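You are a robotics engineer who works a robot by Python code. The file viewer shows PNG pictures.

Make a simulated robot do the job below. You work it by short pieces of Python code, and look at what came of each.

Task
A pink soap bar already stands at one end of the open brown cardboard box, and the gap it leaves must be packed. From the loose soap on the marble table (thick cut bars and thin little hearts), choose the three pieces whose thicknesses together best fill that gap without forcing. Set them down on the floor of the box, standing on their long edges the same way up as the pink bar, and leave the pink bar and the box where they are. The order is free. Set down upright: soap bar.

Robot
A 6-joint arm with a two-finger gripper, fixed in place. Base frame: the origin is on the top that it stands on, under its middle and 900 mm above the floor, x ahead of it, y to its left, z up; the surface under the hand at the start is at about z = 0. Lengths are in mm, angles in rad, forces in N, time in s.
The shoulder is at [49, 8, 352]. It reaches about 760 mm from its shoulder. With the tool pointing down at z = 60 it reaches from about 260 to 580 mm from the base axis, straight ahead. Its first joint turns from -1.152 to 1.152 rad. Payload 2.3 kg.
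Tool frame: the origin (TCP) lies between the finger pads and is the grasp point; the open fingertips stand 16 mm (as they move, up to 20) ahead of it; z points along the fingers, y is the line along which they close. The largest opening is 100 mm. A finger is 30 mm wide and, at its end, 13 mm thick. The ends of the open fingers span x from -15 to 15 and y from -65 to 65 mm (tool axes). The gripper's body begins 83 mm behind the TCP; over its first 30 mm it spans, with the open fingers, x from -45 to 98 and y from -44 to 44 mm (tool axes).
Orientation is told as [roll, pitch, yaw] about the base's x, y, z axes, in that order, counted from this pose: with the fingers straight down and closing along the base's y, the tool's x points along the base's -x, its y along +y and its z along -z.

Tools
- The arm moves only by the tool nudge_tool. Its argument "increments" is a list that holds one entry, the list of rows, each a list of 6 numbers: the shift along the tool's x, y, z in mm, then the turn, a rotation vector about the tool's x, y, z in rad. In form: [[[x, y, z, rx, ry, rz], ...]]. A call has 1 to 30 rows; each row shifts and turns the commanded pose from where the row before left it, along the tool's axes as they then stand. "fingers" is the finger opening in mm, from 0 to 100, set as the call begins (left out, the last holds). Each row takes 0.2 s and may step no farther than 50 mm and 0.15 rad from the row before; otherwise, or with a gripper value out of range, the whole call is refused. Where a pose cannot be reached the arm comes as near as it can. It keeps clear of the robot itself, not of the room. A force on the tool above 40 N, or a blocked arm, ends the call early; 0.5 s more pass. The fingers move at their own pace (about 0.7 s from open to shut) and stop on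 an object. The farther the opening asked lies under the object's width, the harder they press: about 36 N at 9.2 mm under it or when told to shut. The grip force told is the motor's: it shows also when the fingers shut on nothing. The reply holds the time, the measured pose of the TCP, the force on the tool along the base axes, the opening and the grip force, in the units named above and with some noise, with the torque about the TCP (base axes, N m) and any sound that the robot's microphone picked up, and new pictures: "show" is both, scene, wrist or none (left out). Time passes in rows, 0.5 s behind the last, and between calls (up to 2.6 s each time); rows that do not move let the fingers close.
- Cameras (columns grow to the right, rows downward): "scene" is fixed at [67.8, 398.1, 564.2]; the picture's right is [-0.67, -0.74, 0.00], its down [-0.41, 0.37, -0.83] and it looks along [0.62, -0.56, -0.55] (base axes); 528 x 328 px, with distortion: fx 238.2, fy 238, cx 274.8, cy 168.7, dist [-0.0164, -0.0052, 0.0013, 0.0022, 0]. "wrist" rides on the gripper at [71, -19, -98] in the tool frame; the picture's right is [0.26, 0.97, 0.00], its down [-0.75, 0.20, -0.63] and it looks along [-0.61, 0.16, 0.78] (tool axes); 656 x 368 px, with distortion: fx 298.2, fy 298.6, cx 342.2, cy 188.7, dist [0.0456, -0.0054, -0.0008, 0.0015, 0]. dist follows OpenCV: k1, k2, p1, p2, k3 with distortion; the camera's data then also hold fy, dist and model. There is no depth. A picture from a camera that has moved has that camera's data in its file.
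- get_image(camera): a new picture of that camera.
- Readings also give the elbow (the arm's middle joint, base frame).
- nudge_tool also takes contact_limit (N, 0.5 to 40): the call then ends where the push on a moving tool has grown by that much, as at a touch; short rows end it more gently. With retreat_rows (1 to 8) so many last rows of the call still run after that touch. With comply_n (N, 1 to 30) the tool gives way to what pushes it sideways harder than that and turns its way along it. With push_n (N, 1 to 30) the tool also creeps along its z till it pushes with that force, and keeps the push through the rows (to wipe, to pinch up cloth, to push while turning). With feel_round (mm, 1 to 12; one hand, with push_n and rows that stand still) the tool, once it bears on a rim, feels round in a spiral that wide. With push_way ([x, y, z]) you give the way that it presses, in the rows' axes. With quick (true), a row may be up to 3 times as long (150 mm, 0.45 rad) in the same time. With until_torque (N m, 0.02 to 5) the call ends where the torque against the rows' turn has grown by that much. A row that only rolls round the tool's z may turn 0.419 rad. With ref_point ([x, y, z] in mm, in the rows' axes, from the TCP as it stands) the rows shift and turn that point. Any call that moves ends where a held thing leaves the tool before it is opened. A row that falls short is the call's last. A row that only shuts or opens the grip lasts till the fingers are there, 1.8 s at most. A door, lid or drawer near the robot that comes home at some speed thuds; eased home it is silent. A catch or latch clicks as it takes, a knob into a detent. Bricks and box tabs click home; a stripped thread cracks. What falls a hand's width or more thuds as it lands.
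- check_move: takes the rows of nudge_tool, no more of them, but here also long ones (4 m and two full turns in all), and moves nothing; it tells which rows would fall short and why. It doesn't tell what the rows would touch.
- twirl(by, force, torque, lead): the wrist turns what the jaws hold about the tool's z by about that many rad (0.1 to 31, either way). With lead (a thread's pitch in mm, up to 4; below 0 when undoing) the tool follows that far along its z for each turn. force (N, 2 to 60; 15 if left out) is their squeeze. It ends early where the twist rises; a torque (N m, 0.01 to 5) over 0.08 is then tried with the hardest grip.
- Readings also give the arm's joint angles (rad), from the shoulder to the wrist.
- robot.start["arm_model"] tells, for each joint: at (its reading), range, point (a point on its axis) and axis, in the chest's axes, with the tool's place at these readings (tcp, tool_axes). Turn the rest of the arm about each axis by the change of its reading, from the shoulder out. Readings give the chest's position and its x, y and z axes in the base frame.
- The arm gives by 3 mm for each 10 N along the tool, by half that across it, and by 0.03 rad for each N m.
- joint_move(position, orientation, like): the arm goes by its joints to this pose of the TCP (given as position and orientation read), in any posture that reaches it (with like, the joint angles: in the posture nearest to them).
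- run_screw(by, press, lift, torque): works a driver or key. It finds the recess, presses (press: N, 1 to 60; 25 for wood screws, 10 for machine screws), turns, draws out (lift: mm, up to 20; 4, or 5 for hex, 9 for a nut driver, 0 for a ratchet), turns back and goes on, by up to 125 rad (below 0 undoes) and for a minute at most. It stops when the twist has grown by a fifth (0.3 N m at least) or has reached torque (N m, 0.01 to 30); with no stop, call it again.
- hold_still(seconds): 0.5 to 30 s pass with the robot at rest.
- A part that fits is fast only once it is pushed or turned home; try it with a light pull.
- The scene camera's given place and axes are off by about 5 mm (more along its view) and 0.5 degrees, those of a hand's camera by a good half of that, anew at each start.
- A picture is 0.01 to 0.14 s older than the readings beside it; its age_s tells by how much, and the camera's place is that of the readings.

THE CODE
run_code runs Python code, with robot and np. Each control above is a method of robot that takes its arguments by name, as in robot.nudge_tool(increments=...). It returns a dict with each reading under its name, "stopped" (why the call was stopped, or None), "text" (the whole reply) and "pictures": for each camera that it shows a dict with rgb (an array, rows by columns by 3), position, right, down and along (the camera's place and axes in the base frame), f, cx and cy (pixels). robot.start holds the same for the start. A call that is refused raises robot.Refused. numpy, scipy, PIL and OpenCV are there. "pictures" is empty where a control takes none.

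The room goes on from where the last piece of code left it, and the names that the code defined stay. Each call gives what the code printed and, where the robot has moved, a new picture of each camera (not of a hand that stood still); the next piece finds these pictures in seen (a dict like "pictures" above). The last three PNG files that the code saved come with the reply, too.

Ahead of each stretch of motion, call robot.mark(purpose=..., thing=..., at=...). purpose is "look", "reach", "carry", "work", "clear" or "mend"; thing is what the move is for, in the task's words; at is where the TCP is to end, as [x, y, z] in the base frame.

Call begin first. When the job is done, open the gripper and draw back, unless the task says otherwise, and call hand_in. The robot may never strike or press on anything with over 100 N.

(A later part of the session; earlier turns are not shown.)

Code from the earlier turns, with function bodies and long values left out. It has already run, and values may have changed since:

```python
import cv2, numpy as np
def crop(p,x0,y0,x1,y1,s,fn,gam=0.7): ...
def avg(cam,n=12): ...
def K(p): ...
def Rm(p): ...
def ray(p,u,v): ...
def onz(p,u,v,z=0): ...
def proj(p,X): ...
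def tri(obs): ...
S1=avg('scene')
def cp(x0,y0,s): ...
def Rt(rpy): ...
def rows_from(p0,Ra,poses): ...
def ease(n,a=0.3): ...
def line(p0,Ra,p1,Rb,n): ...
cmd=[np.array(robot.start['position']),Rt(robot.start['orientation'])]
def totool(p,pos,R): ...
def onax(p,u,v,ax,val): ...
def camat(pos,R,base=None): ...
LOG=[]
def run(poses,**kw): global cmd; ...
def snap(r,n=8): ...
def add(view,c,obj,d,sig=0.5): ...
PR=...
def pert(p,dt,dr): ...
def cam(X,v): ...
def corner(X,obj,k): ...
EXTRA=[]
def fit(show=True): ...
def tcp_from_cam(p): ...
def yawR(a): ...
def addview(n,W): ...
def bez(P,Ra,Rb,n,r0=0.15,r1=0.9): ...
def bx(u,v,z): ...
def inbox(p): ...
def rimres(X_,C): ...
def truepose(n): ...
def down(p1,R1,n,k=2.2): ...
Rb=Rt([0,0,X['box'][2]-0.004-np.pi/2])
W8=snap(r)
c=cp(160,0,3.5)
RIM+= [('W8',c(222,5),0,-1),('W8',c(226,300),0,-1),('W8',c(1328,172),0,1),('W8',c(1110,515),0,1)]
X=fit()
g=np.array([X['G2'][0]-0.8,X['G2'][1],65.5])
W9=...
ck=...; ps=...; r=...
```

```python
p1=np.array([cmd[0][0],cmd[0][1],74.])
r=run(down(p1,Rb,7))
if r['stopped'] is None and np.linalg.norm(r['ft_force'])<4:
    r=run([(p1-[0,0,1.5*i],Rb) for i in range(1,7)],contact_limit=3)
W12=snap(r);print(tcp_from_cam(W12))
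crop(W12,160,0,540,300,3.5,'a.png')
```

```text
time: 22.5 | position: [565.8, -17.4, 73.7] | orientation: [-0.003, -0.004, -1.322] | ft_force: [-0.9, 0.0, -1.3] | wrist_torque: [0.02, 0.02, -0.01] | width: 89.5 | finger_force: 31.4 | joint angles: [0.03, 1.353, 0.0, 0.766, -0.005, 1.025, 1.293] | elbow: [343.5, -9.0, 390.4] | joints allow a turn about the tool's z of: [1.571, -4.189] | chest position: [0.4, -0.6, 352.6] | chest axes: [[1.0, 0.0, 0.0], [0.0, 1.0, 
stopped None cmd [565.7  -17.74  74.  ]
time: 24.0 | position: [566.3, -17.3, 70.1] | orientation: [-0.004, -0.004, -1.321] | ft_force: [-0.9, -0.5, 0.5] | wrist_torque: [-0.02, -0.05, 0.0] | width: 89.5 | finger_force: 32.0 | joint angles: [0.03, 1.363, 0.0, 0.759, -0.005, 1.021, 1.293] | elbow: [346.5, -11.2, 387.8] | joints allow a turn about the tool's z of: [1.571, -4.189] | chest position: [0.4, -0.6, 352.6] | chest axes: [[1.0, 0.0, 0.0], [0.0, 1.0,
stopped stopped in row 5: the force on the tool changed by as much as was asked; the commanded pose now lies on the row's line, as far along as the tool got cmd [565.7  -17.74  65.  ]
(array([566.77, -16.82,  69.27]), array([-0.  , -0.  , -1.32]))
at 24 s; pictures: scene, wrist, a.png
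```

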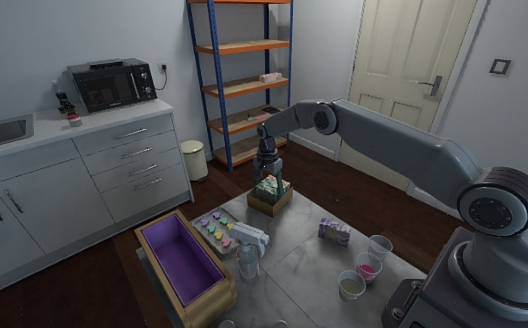

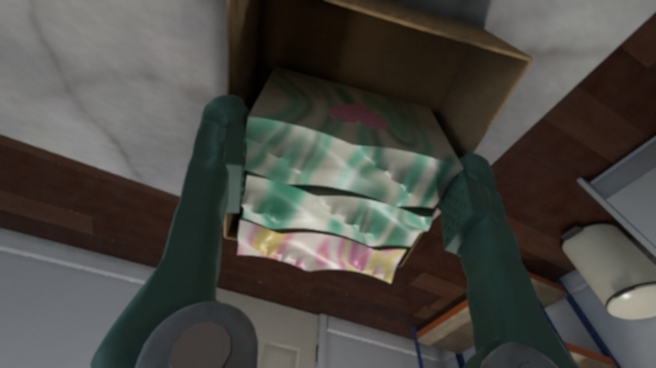

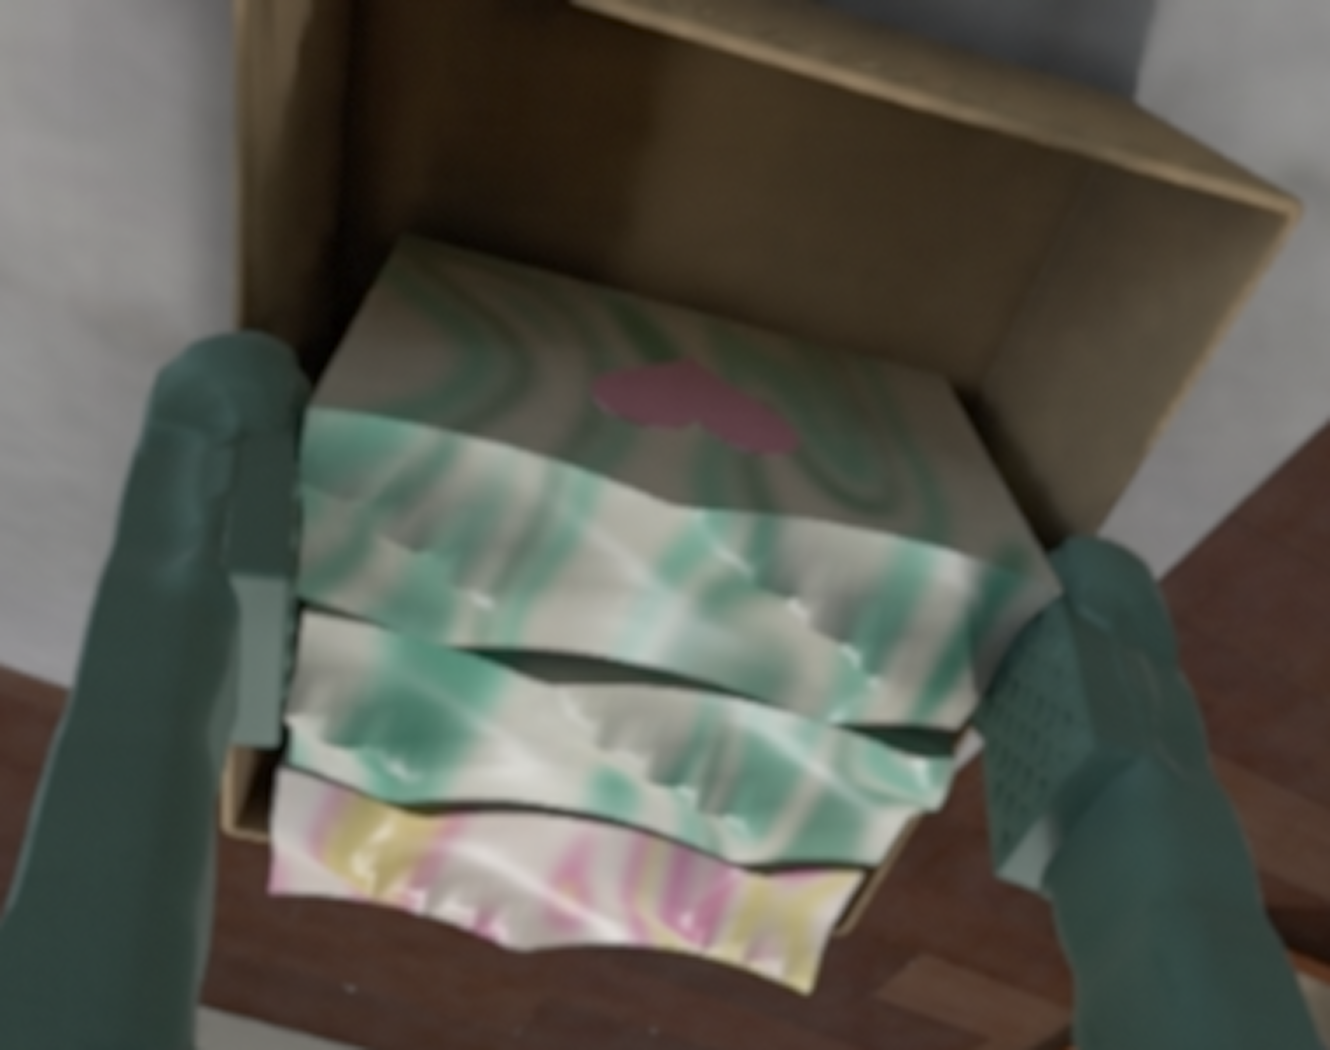

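```python
cmd[0][2]=69.6
robot.mark(purpose='clear',thing='second green soap bar',at=cmd[0].tolist())
r=run([tuple(cmd)],fingers=100)
W13=snap(r);crop(W13,160,0,540,300,3.5,'a.png')
addview('W12',W12);addview('W9',W9);c=cp(160,0,3.5)
PR['G2b']=([566,-17,.254,86.6,25.3,57,58,58,59],[20,20,.5,5,5,5,5,5,5])
add('W12',c,'G2b',{(-1,1,0):(403,233),(1,1,0):(942,373),(-1,1,1):(309,408),(1,1,1):(1063,592),(1,-1,1):(961,730)})
add('W12',c,'G1b',{(-1,1,1):(302,612),(-1,-1,1):(285,763),(1,1,1):(954,757),(1,-1,1):(880,866)})
add('W12',c,'pink',{(-1,1,1):(279,768),(-1,-1,1):(269,892),(1,1,1):(865,871),(1,-1,1):(811,995)})
add('W12',c,'box',{(1,-1,1):(848,935),(1,1,1):(1305,203),(-1,-1,1):(221,835)})
RIM+=[('W12',c(234,5),0,-1),('W12',c(237,310),0,-1)]
EXTRA.append(lambda X_,C:(X_['G2b'][3:]-X_['G2'][3:])/0.1)
c=cp(100,40,3)
add('W9',c,'G2',{(-1,1,0):(530,83),(1,1,0):(985,200),(-1,1,1):(451,231),(-1,-1,1):(441,388),(1,1,1):(1094,388),(1,-1,1):(1008,504)})
add('W9',c,'P',{(1,1,1):(741,549),(1,-1,1):(743,667)},0.7)
X=fit()
for o in('pink','G1b','G2b'):print(o,[inbox(corner(X,o,k)) for k in[(-1,1,0),(1,1,0),(-1,-1,0),(1,-1,0)]])
c=cp(160,0,3.5)
print('inner wall',[inbox(onz(cam(X,'W12'),*c(*uv),X['box'][5])) for uv in[(572,3),(900,106),(1287,217)]])
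```

```text
time: 24.5 | position: [566.3, -17.3, 70.2] | orientation: [-0.004, -0.004, -1.321] | ft_force: [0.0, -0.3, 0.3] | mean force: [0.28, 0.0, -0.16] | wrist_torque: [0.03, 0.0, 0.01] | width: 99.8 | finger_force: 0.0 | joint angles: [0.03, 1.363, 0.0, 0.759, -0.003, 1.019, 1.293] | elbow: [346.5, -11.2, 387.8] | joints allow a turn about the tool's z of: [1.571, -4.189] | chest position: [0.4, -0.6, 352.6] | chest axes:
stopped None cmd [565.7  -17.74  69.6 ]
mount [-2.562 -3.68   2.006 -0.004  0.005  0.003] +- [0.692 0.37  0.766 0.001 0.002 0.002]
S [ 4.207 -2.939  5.24   0.004 -0.002  0.004] +- [2.451 3.073 3.714 0.005 0.004 0.003]
pad [ 10.611  43.091 -20.09 ] +- [0.205 0.45  1.072]
tz [0.016 3.828] +- [0.492 0.384]
box [567.55  -27.233   0.254 108.409 128.077  49.109] +- [0.54  0.738 0.003 0.377 0.495 0.522]
pink [579.946 -74.115   0.251  88.725  26.12   57.278  55.485  60.78   55.737] +- [0.576 0.805 0.005 0.384 0.406 0.617 0.613 0.484 0.483]
G1 [289.876  81.055   0.005  86.73   25.108  58.15   56.333  58.77   61.004] +- [0.478 0.667 0.003 0.294 0.232 0.474 0.457 0.421 0.441]
G2 [342.392   8.404   0.011  86.511  25.07   57.176  58.37   58.512  61.333] +- [0.46  0.674 0.003 0.293 0.273 0.493 0.414 0.42  0.423]
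P [311.595 -51.195   0.346  87.065  23.637  59.448  57.451  62.192  56.565] +- [0.519 0.907 0.008 0.385 0.801 1.035 0.776 0.999 0.905]
W1 [-0.054  0.316  0.077  0.002 -0.002 -0.001] +- [0.461 0.482 0.494 0.002 0.002 0.002]
W2 [ 0.641  0.016  0.49   0.    -0.003  0.007] +- [0.419 0.419 0.487 0.001 0.002 0.002]
W3 [ 0.911  0.937 -0.671  0.002  0.002 -0.001] +- [0.398 0.428 0.376 0.002 0.001 0.001]
W4 [-0.045 -0.588 -0.968  0.001 -0.    -0.001] +- [0.366 0.403 0.346 0.002 0.002 0.002]
W6 [-0.254 -0.301 -1.29   0.001  0.003 -0.   ] +- [0.418 0.441 0.452 0.002 0.002 0.002]
W8 [ 0.139  1.632  0.095 -0.     0.002  0.002] +- [0.363 0.454 0.334 0.002 0.002 0.002]
G1b [573.174 -45.037   0.259  86.719  25.089  58.171  56.332  58.731  60.974] +- [0.543 0.762 0.004 0.299 0.24  0.471 0.455 0.418 0.44 ]
W12 [-0.276 -0.789  0.037  0.001  0.    -0.002] +- [0.353 0.419 0.338 0.002 0.002 0.002]
W9 [ 0.03  -0.017  0.017 -0.    -0.001 -0.001] +- [0.345 0.405 0.353 0.002 0.002 0.002]
G2b [565.832 -17.244   0.253  86.566  25.074  57.176  58.379  58.525  61.351] +- [0.535 0.727 0.004 0.299 0.279 0.503 0.42  0.421 0.423]
res S G2 (1, 1, 1) [ 0.14 -1.09]
res W1 box (1, 1, 0) [0.08 1.51]
res W1 pink (1, 1, 1) [-0.07 -1.06]
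res W2 box (-1, 1, 1) [-0.08  1.14]
res W2 G2 (1, 1, 0) [-0.21  1.16]
res W3 G1 (1, 1, 0) [1.43 1.05]
res W3 G2 (-1, 1, 0) [-0.81 -1.09]
res W3 G2 (1, 1, 1) [1.66 1.44]
res W3 box (-1, 1, 1) [0.13 1.02]
res W4 G1 (1, 1, 0) [1.09 0.73]
res W4 G2 (-1, 1, 0) [-1.29  0.13]
res W9 G2 (1, 1, 0) [1.09 0.3 ]
res W9 P (1, -1, 1) [ 1.86 -0.33]
cost 108.58233342762261 413
pink [array([-44.1 , -35.31,   3.84]), array([ 44.63, -35.55,   3.84]), array([-44.17, -61.43,   3.84]), array([ 44.56, -61.67,   3.84])]
G1b [array([-42.45,  -6.31,   3.84]), array([44.27, -5.89,  3.84]), array([-42.32, -31.4 ,   3.84]), array([ 44.39, -30.98,   3.84])]
G2b [array([-42.43,  22.66,   3.84]), array([44.13, 22.61,  3.84]), array([-42.45,  -2.41,   3.84]), array([44.12, -2.46,  3.84])]
inner wall [array([-23.46,  62.93,  49.11]), array([ 9.83, 62.58, 49.11]), array([53.21, 62.41, 49.11])]
at 25 s; pictures: scene, wrist, a.png
```

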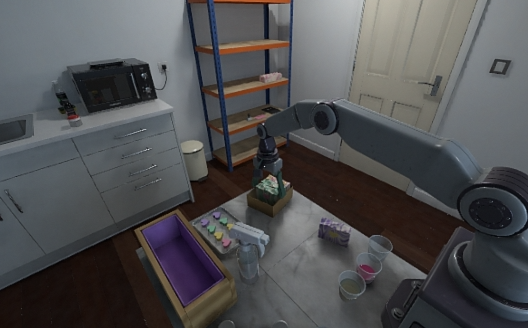

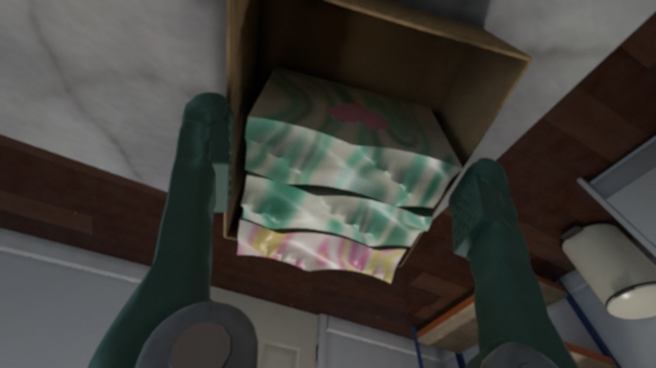

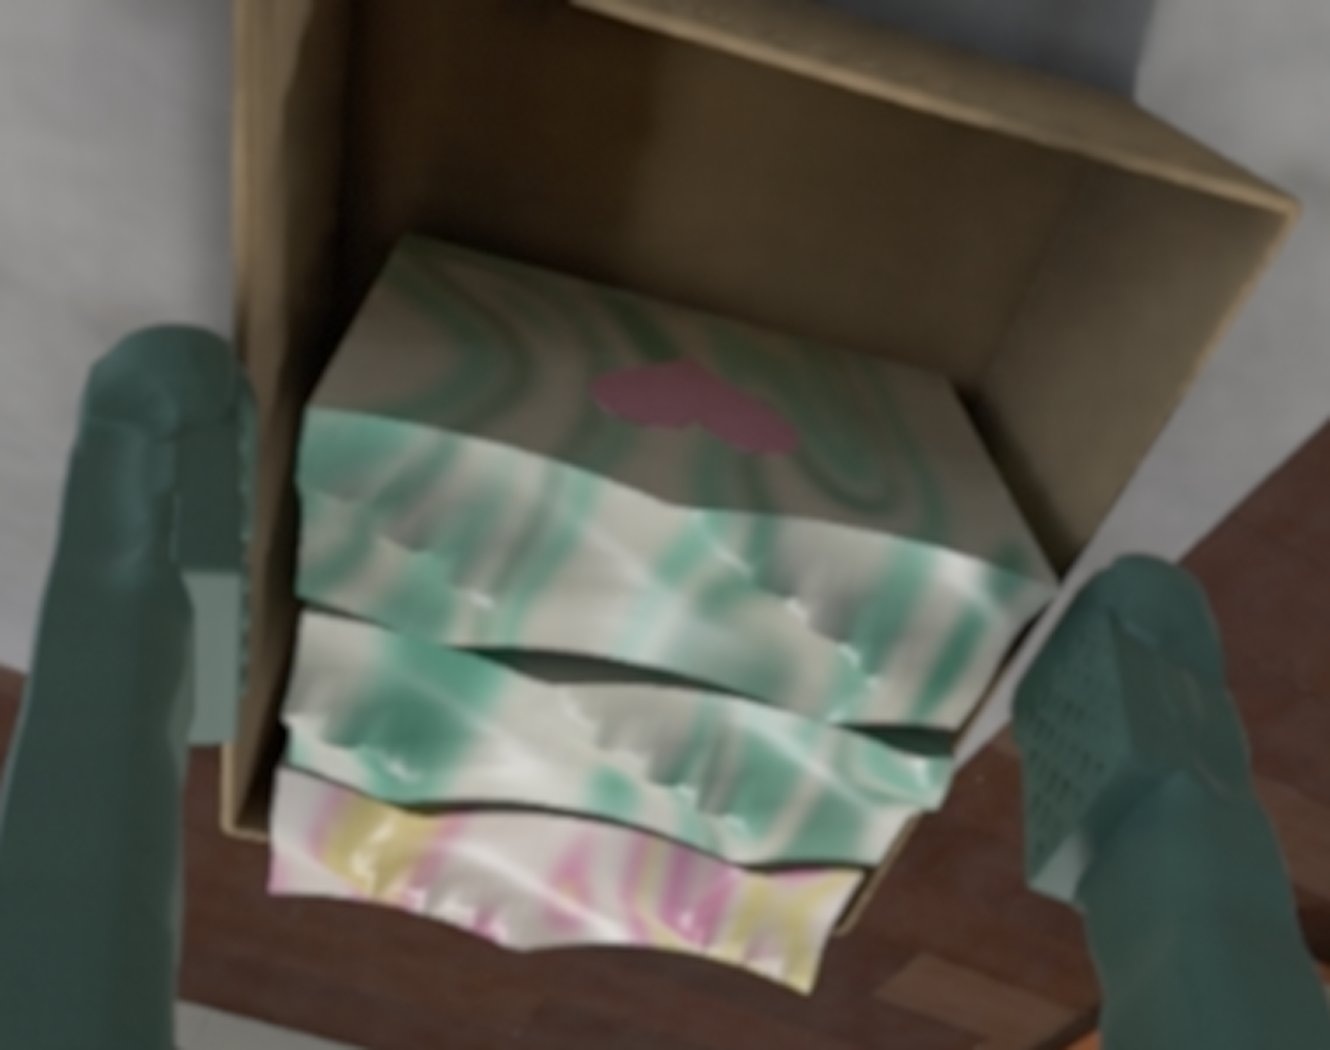

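```python
g=np.array([311.1,-52.6,65.3])
ps=bez([cmd[0],cmd[0]+[0,0,55],cmd[0]+[0,0,85],g+[0,0,95],g+[0,0,75],g],cmd[1],yawR(X['P'][2]),14,0.15,0.8)
ck=robot.check_move(increments=[rows_from(*cmd,ps)])['text'];print(ck)
if ck.startswith('every'):
    robot.mark(purpose='reach',thing='purple soap bar',at=g.tolist())
    r=run(ps)
    W14=snap(r);print(tcp_from_cam(W14));crop(W14,160,0,540,260,3.5,'a.png')
```

```text
every row is in reach
time: 27.7 | position: [312.2, -52.6, 66.2] | orientation: [0.001, 0.001, -1.224] | ft_force: [0.0, 0.2, 0.2] | wrist_torque: [-0.05, -0.01, 0.0] | width: 99.8 | finger_force: 0.0 | joint angles: [0.168, 0.874, 0.0, 2.286, 0.005, -0.019, 1.051] | elbow: [288.4, -48.4, 523.1] | joints allow a turn about the tool's z of: [4.014, -5.585] | chest position: [0.4, -0.6, 352.6] | chest axes: [[1.0, 0.0, 0.0], [0.0, 1.0, 0.0
stopped None cmd [311.1 -52.6  65.3]
(array([311.99, -52.88,  66.95]), array([ 0.  , -0.  , -1.22]))
at 28 s; pictures: scene, wrist, a.png
```

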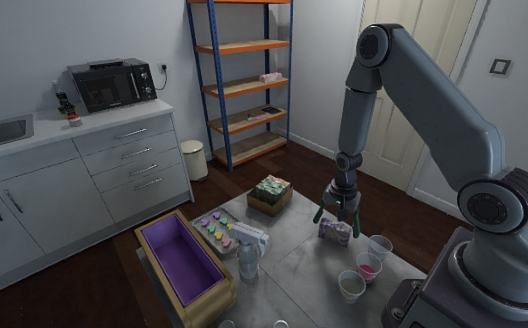

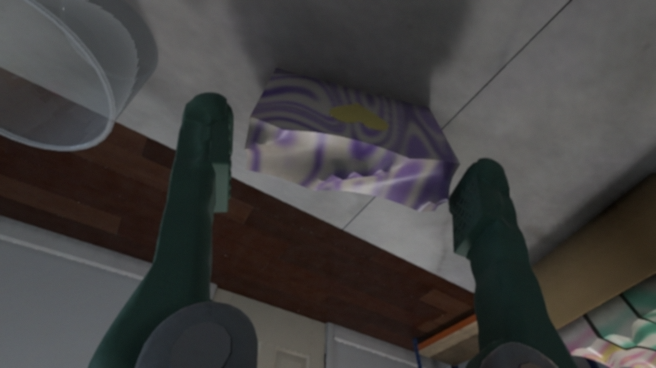

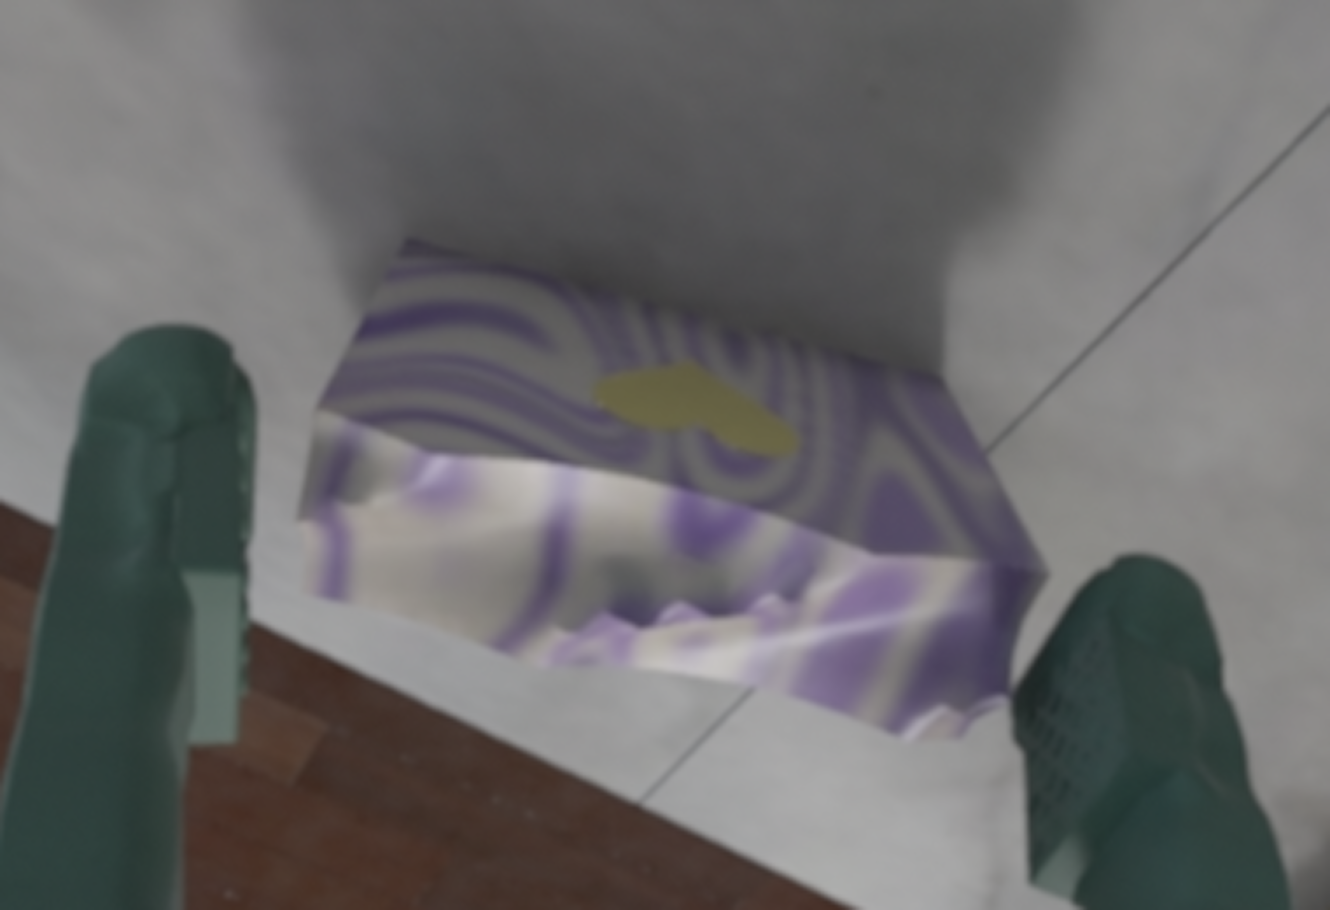

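```python
r=run([tuple(cmd)],fingers=80)
W15=snap(r)
if 86<r['width']<93 and r['finger_force']>20:
    q=inbox([565.7,-17.74]);h=bx(q[0],q[1]+30.8,148)
    ps=bez([cmd[0],cmd[0]+[0,0,70],cmd[0]+[15,0,105],h+[-90,-20,12],h],cmd[1],Rb,12)
    ck=robot.check_move(increments=[rows_from(*cmd,ps)])['text'];print(ck)
    if ck.startswith('every'):
        robot.mark(purpose='carry',thing='purple soap bar',at=[h[0],h[1],69.5])
        r=run(ps)
        W16=snap(r);S16=avg('scene');print(tcp_from_cam(W16))
        crop(W16,160,0,540,260,3.5,'a.png');crop(S16,230,125,320,225,10,'b.png')
```

```text
time: 28.4 | position: [312.7, -53.1, 65.8] | orientation: [0.001, 0.001, -1.224] | ft_force: [-0.2, 0.2, 0.2] | mean force: [0.05, -0.39, 0.11] | wrist_torque: [0.01, 0.02, 0.01] | width: 89.3 | finger_force: 31.9 | joint angles: [0.169, 0.876, 0.0, 2.285, 0.007, -0.017, 1.049] | elbow: [288.7, -50.4, 522.1] | joints allow a turn about the tool's z of: [4.014, -5.585] | chest position: [0.4, -0.6, 352.6] | chest axe
stopped None cmd [311.1 -52.6  65.3]
every row is in reach
time: 31.2 | position: [558.3, 11.9, 148.5] | orientation: [-0.003, -0.003, -1.324] | ft_force: [-0.1, 0.3, -0.9] | wrist_torque: [0.02, 0.02, 0.03] | width: 89.3 | finger_force: 32.4 | joint angles: [-0.023, 1.145, 0.0, 0.908, -0.005, 1.089, 1.347] | elbow: [332.3, 8.4, 448.9] | joints allow a turn about the tool's z of: [1.571, -4.363] | chest position: [0.4, -0.6, 352.6] | chest axes: [[1.0, 0.0, 0.0], [0.0, 1.0, 
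stopped None cmd [557.97  12.07 148.  ]
(array([557.55,  12.45, 148.04]), array([ 0.  , -0.  , -1.32]))
at 31 s; pictures: scene, wrist, a.png, b.png
```

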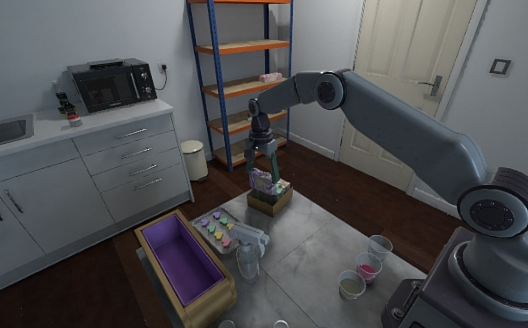

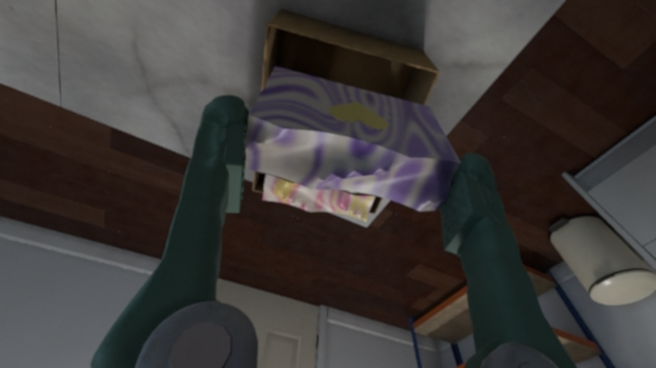

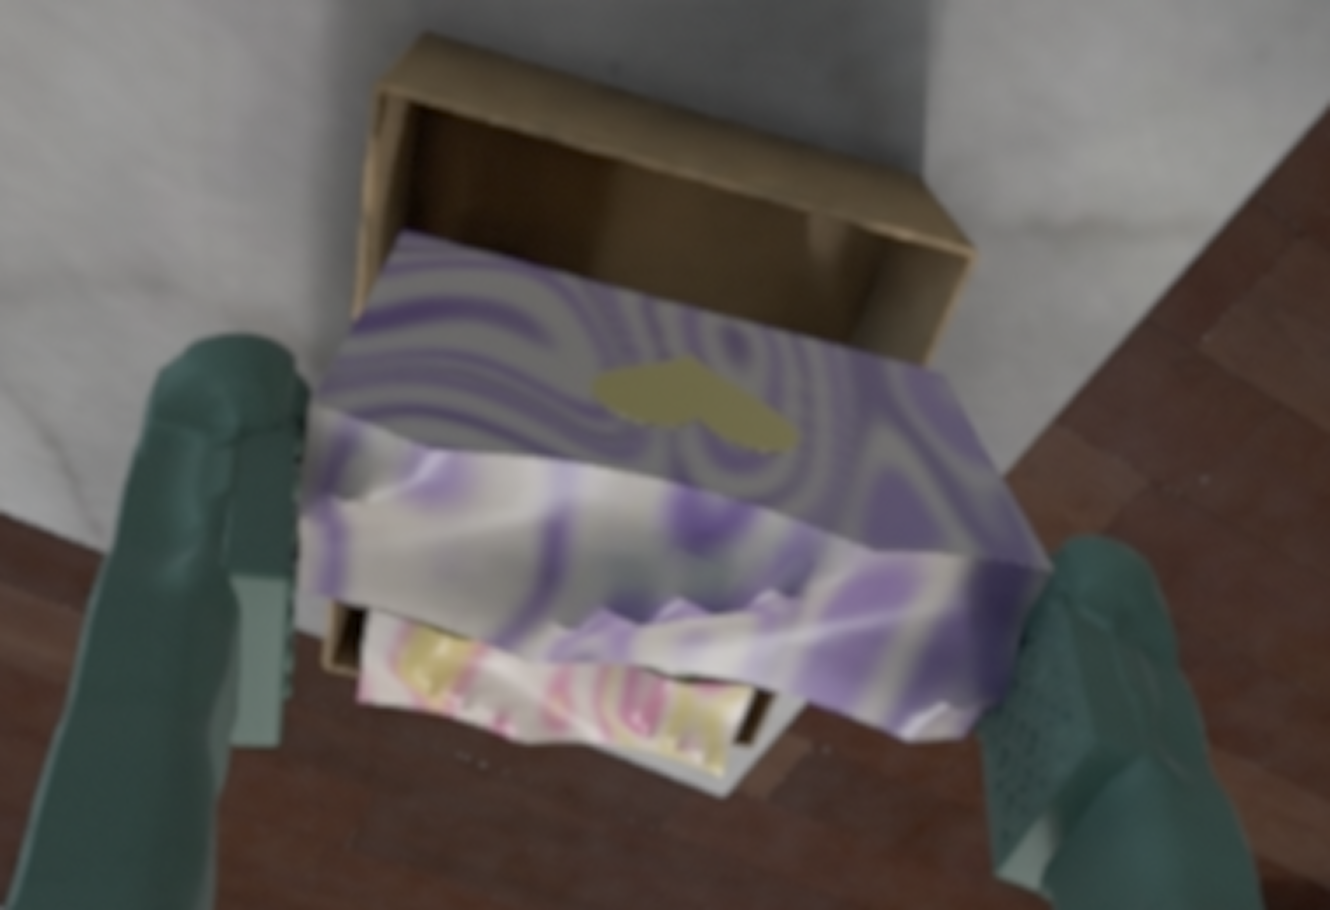

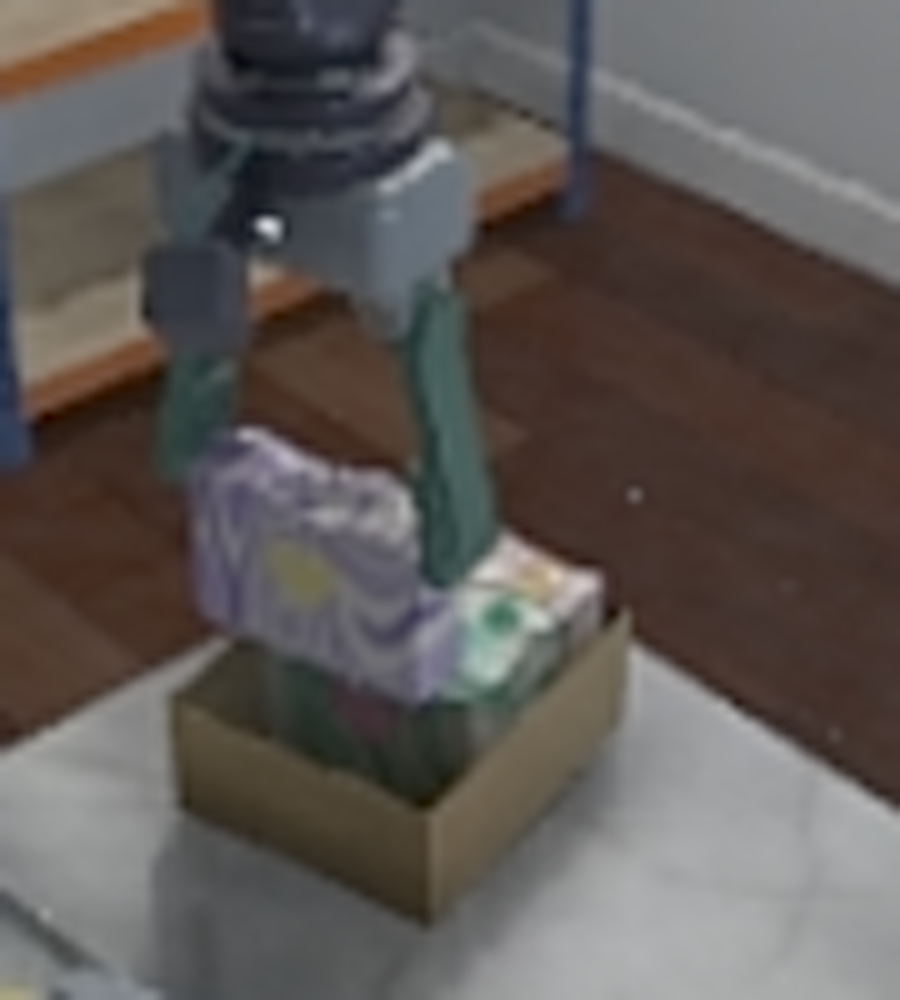

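```python
p1=np.array([cmd[0][0],cmd[0][1],74.])
r=run(down(p1,Rb,7))
if r['stopped'] is None and np.linalg.norm(r['ft_force'])<4:
    r=run([(p1-[0,0,1.5*i],Rb) for i in range(1,7)],contact_limit=3)
W17=snap(r);print(tcp_from_cam(W17))
crop(W17,160,0,540,320,3.5,'a.png')
```

```text
time: 33.0 | position: [557.6, 12.4, 73.5] | orientation: [-0.001, -0.003, -1.324] | ft_force: [-0.3, 0.0, -1.5] | wrist_torque: [0.01, -0.01, -0.01] | width: 89.3 | finger_force: 32.1 | joint angles: [-0.023, 1.309, 0.0, 0.869, -0.005, 0.963, 1.347] | elbow: [344.7, 6.3, 404.9] | joints allow a turn about the tool's z of: [1.571, -4.363] | chest position: [0.4, -0.6, 352.6] | chest axes: [[1.0, 0.0, 0.0], [0.0, 1.0,
stopped None cmd [557.97  12.07  74.  ]
time: 34.5 | position: [556.8, 11.5, 70.4] | orientation: [-0.001, -0.003, -1.324] | ft_force: [-0.6, -0.1, 0.4] | wrist_torque: [0.03, -0.01, -0.01] | width: 89.3 | finger_force: 31.9 | joint angles: [-0.023, 1.318, 0.0, 0.864, -0.003, 0.958, 1.347] | elbow: [343.8, 7.6, 402.7] | joints allow a turn about the tool's z of: [1.571, -4.363] | chest position: [0.4, -0.6, 352.6] | chest axes: [[1.0, 0.0, 0.0], [0.0, 1.0,
stopped stopped in row 5: the force on the tool changed by as much as was asked; the commanded pose now lies on the row's line, as far along as the tool got cmd [557.97  12.07  65.  ]
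(array([558.59,  12.48,  71.21]), array([ 0.  , -0.  , -1.32]))
at 34 s; pictures: scene, wrist, a.png
```

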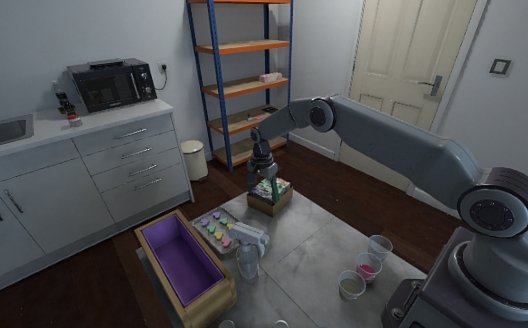

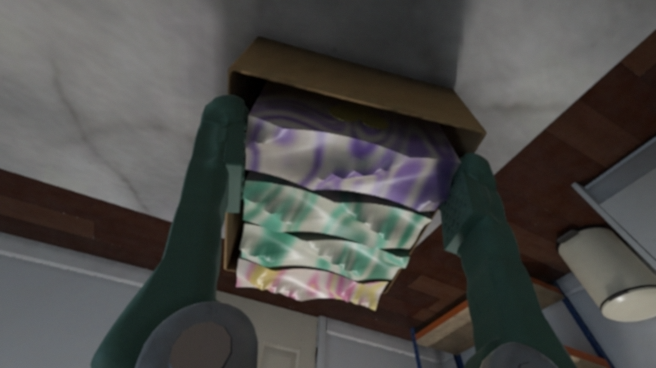

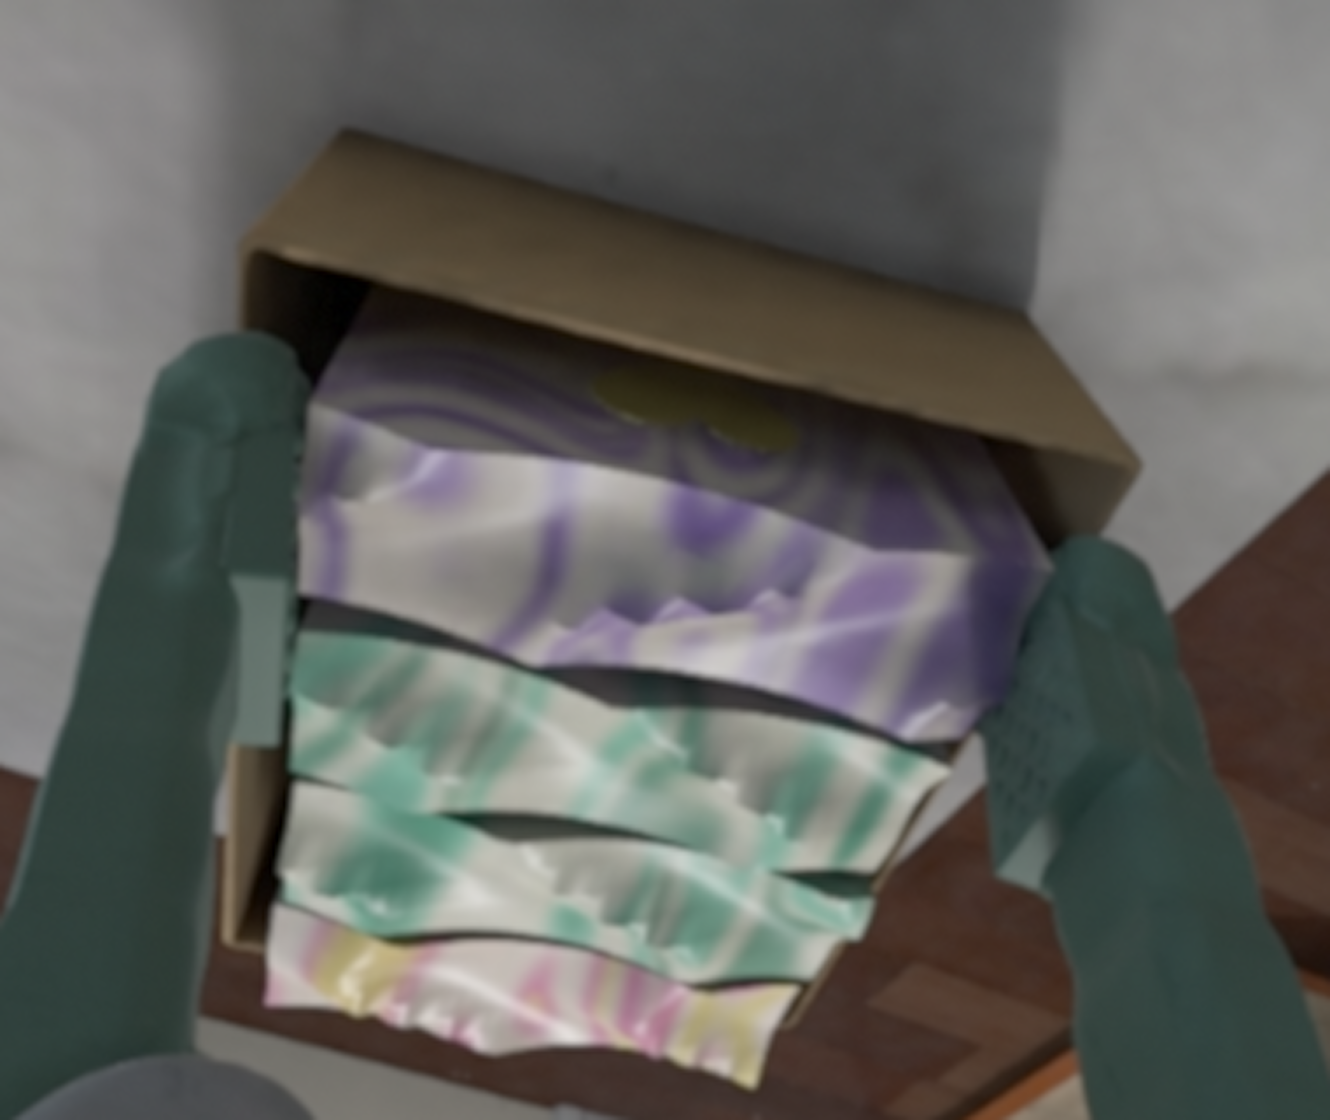

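```python
cmd[0][2]=70.3
e=np.array([520,3,200.])
robot.mark(purpose='clear',thing='purple soap bar',at=e.tolist())
r=run([tuple(cmd)],fingers=100)
if r['width']>98:
    r=run(bez([cmd[0],cmd[0]+[0,0,50],cmd[0]+[0,0,90],e],cmd[1],cmd[1],7))
W18=snap(r);S18=avg('scene')
crop(W18,200,0,480,200,4.5,'a.png');crop(S18,130,150,430,328,5,'b.png')
d=np.abs(S18['rgb']-S1['rgb']).max(2);crop(np.dstack([np.clip(d*4,0,255)]*3),130,150,430,328,4,'c.png',1)
addview('W18',W18)
print(proj(cam(X,'W18'),[corner(X,'box',k) for k in[(-1,1,1),(1,1,1),(-1,-1,1),(1,-1,1)]])*4.5-[900,0])
print([l['text'] for l in LOG if 'sound' in l['text'] or 'thud' in l['text']])
```

```text
time: 35.2 | position: [556.7, 11.5, 70.4] | orientation: [-0.001, -0.003, -1.324] | ft_force: [0.6, 0.0, -0.5] | mean force: [-0.15, -0.05, 0.2] | wrist_torque: [0.01, 0.02, -0.01] | width: 100.0 | finger_force: 0.0 | joint angles: [-0.023, 1.318, 0.0, 0.864, -0.003, 0.958, 1.347] | elbow: [343.8, 7.6, 402.7] | joints allow a turn about the tool's z of: [1.571, -4.363] | chest position: [0.4, -0.6, 352.6] | chest ax
stopped None cmd [557.97  12.07  70.3 ]
time: 37.1 | position: [520.5, 3.5, 199.7] | orientation: [0.003, -0.002, -1.323] | ft_force: [-0.2, 0.1, 0.2] | wrist_torque: [0.07, 0.0, 0.01] | width: 100.0 | finger_force: 0.1 | joint angles: [-0.007, 0.899, 0.0, 1.22, -0.003, 1.021, 1.332] | elbow: [296.6, 2.6, 514.6] | joints allow a turn about the tool's z of: [1.571, -4.189] | chest position: [0.4, -0.6, 352.6] | chest axes: [[1.0, 0.0, 0.0], [0.0, 1.0, 0.0],
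stopped None cmd [520.   3. 200.]
[[ 602.37  115.77]
 [1206.4   286.33]
 [ 467.79  748.64]
 [ 923.73  842.07]]
[]
at 37 s; pictures: scene, wrist, a.png, b.png, c.png
```

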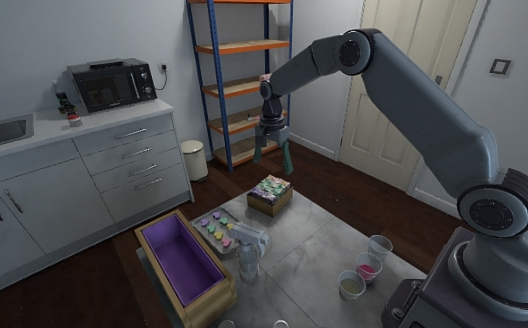

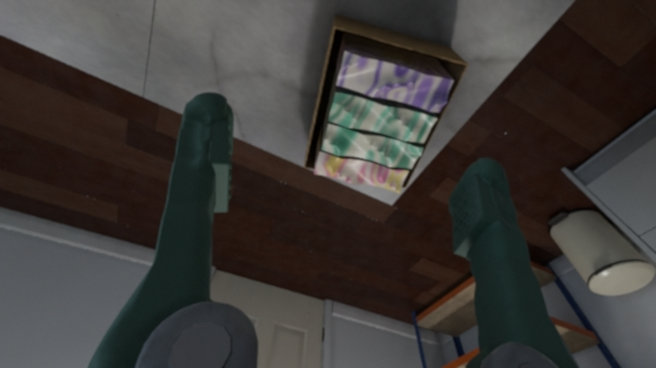

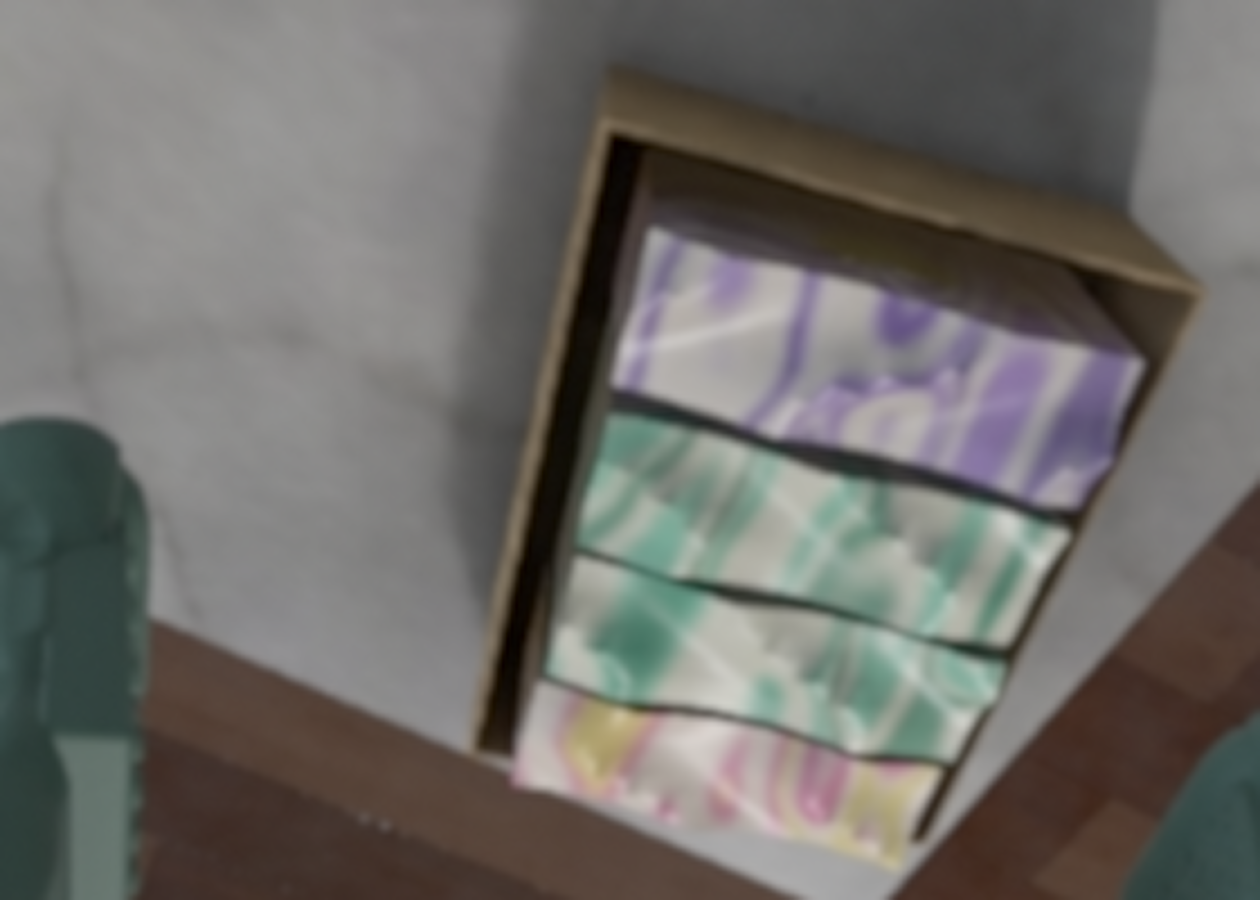

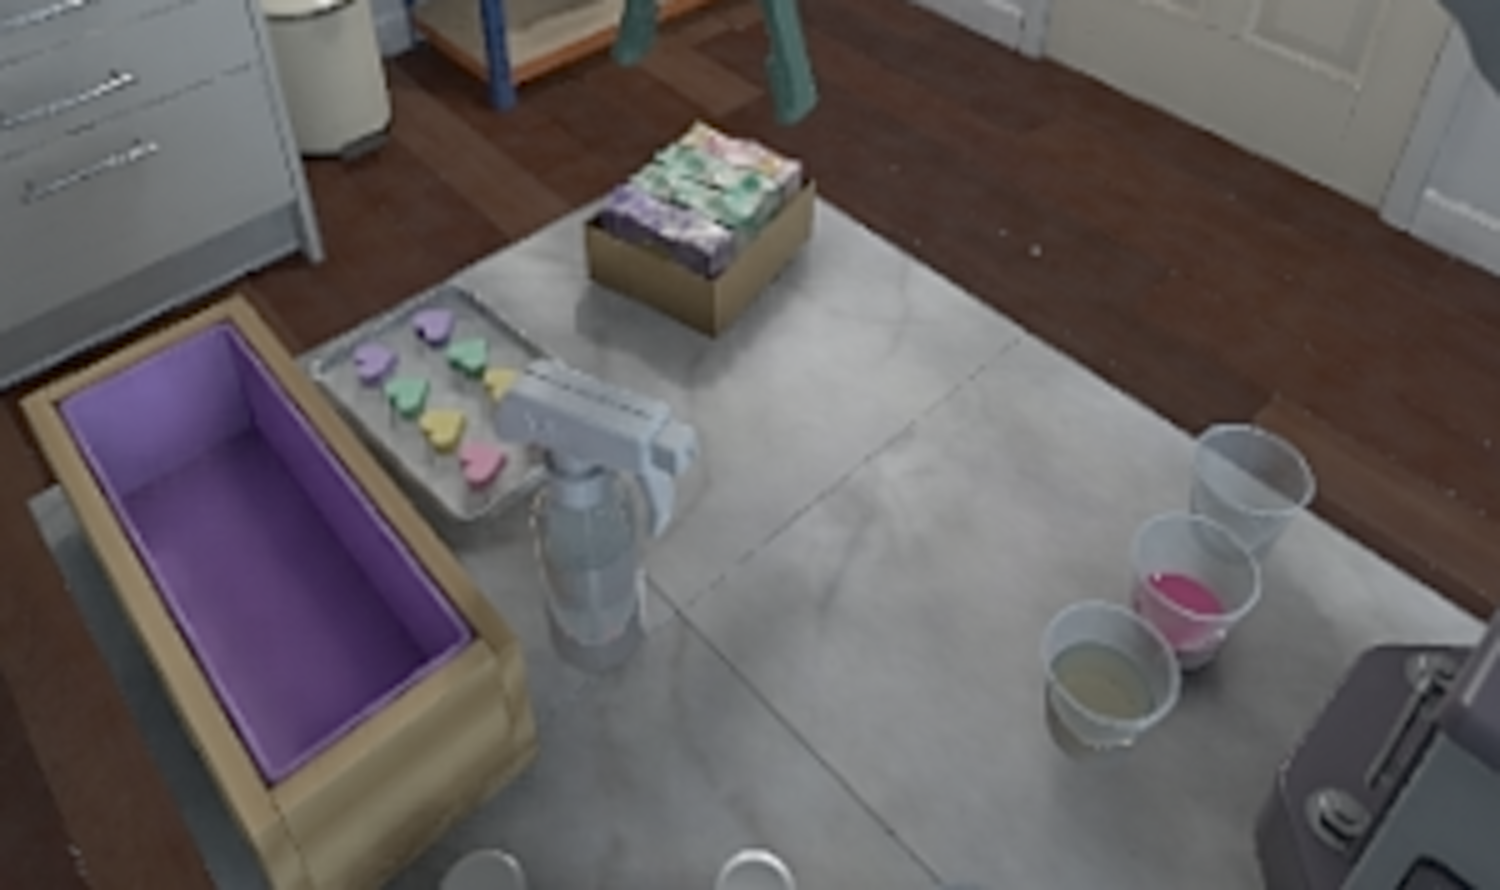

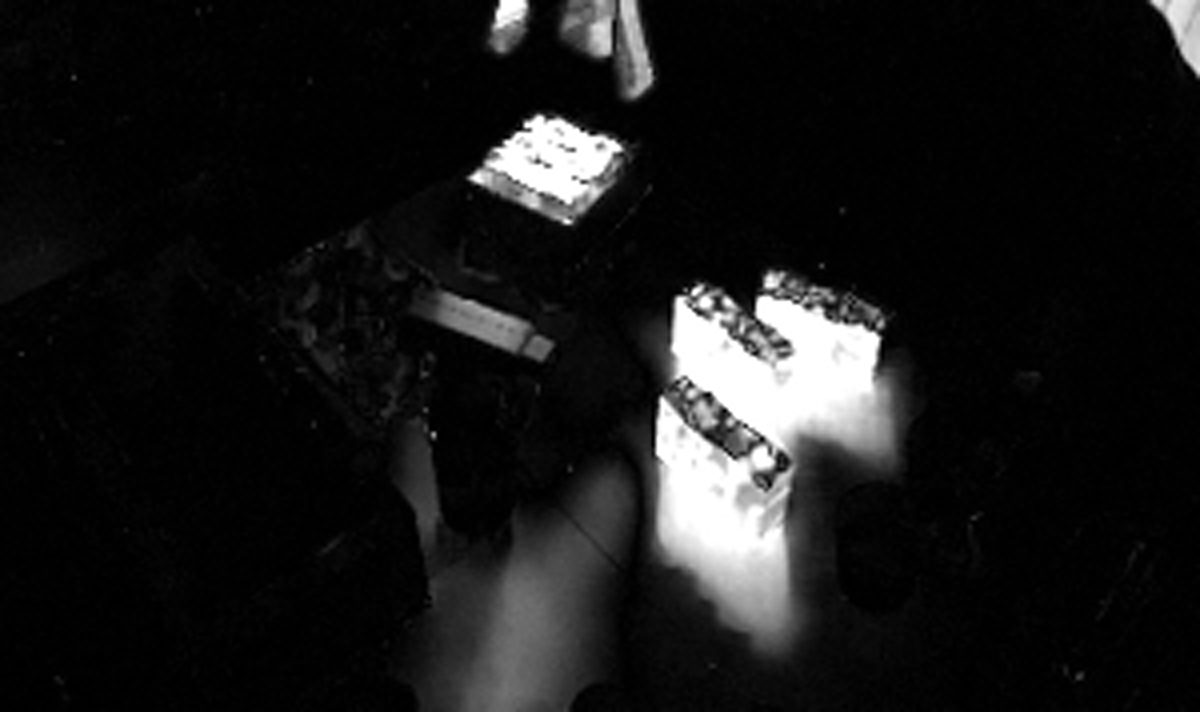

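Request:
hand_in()

```text
Handed in.
```

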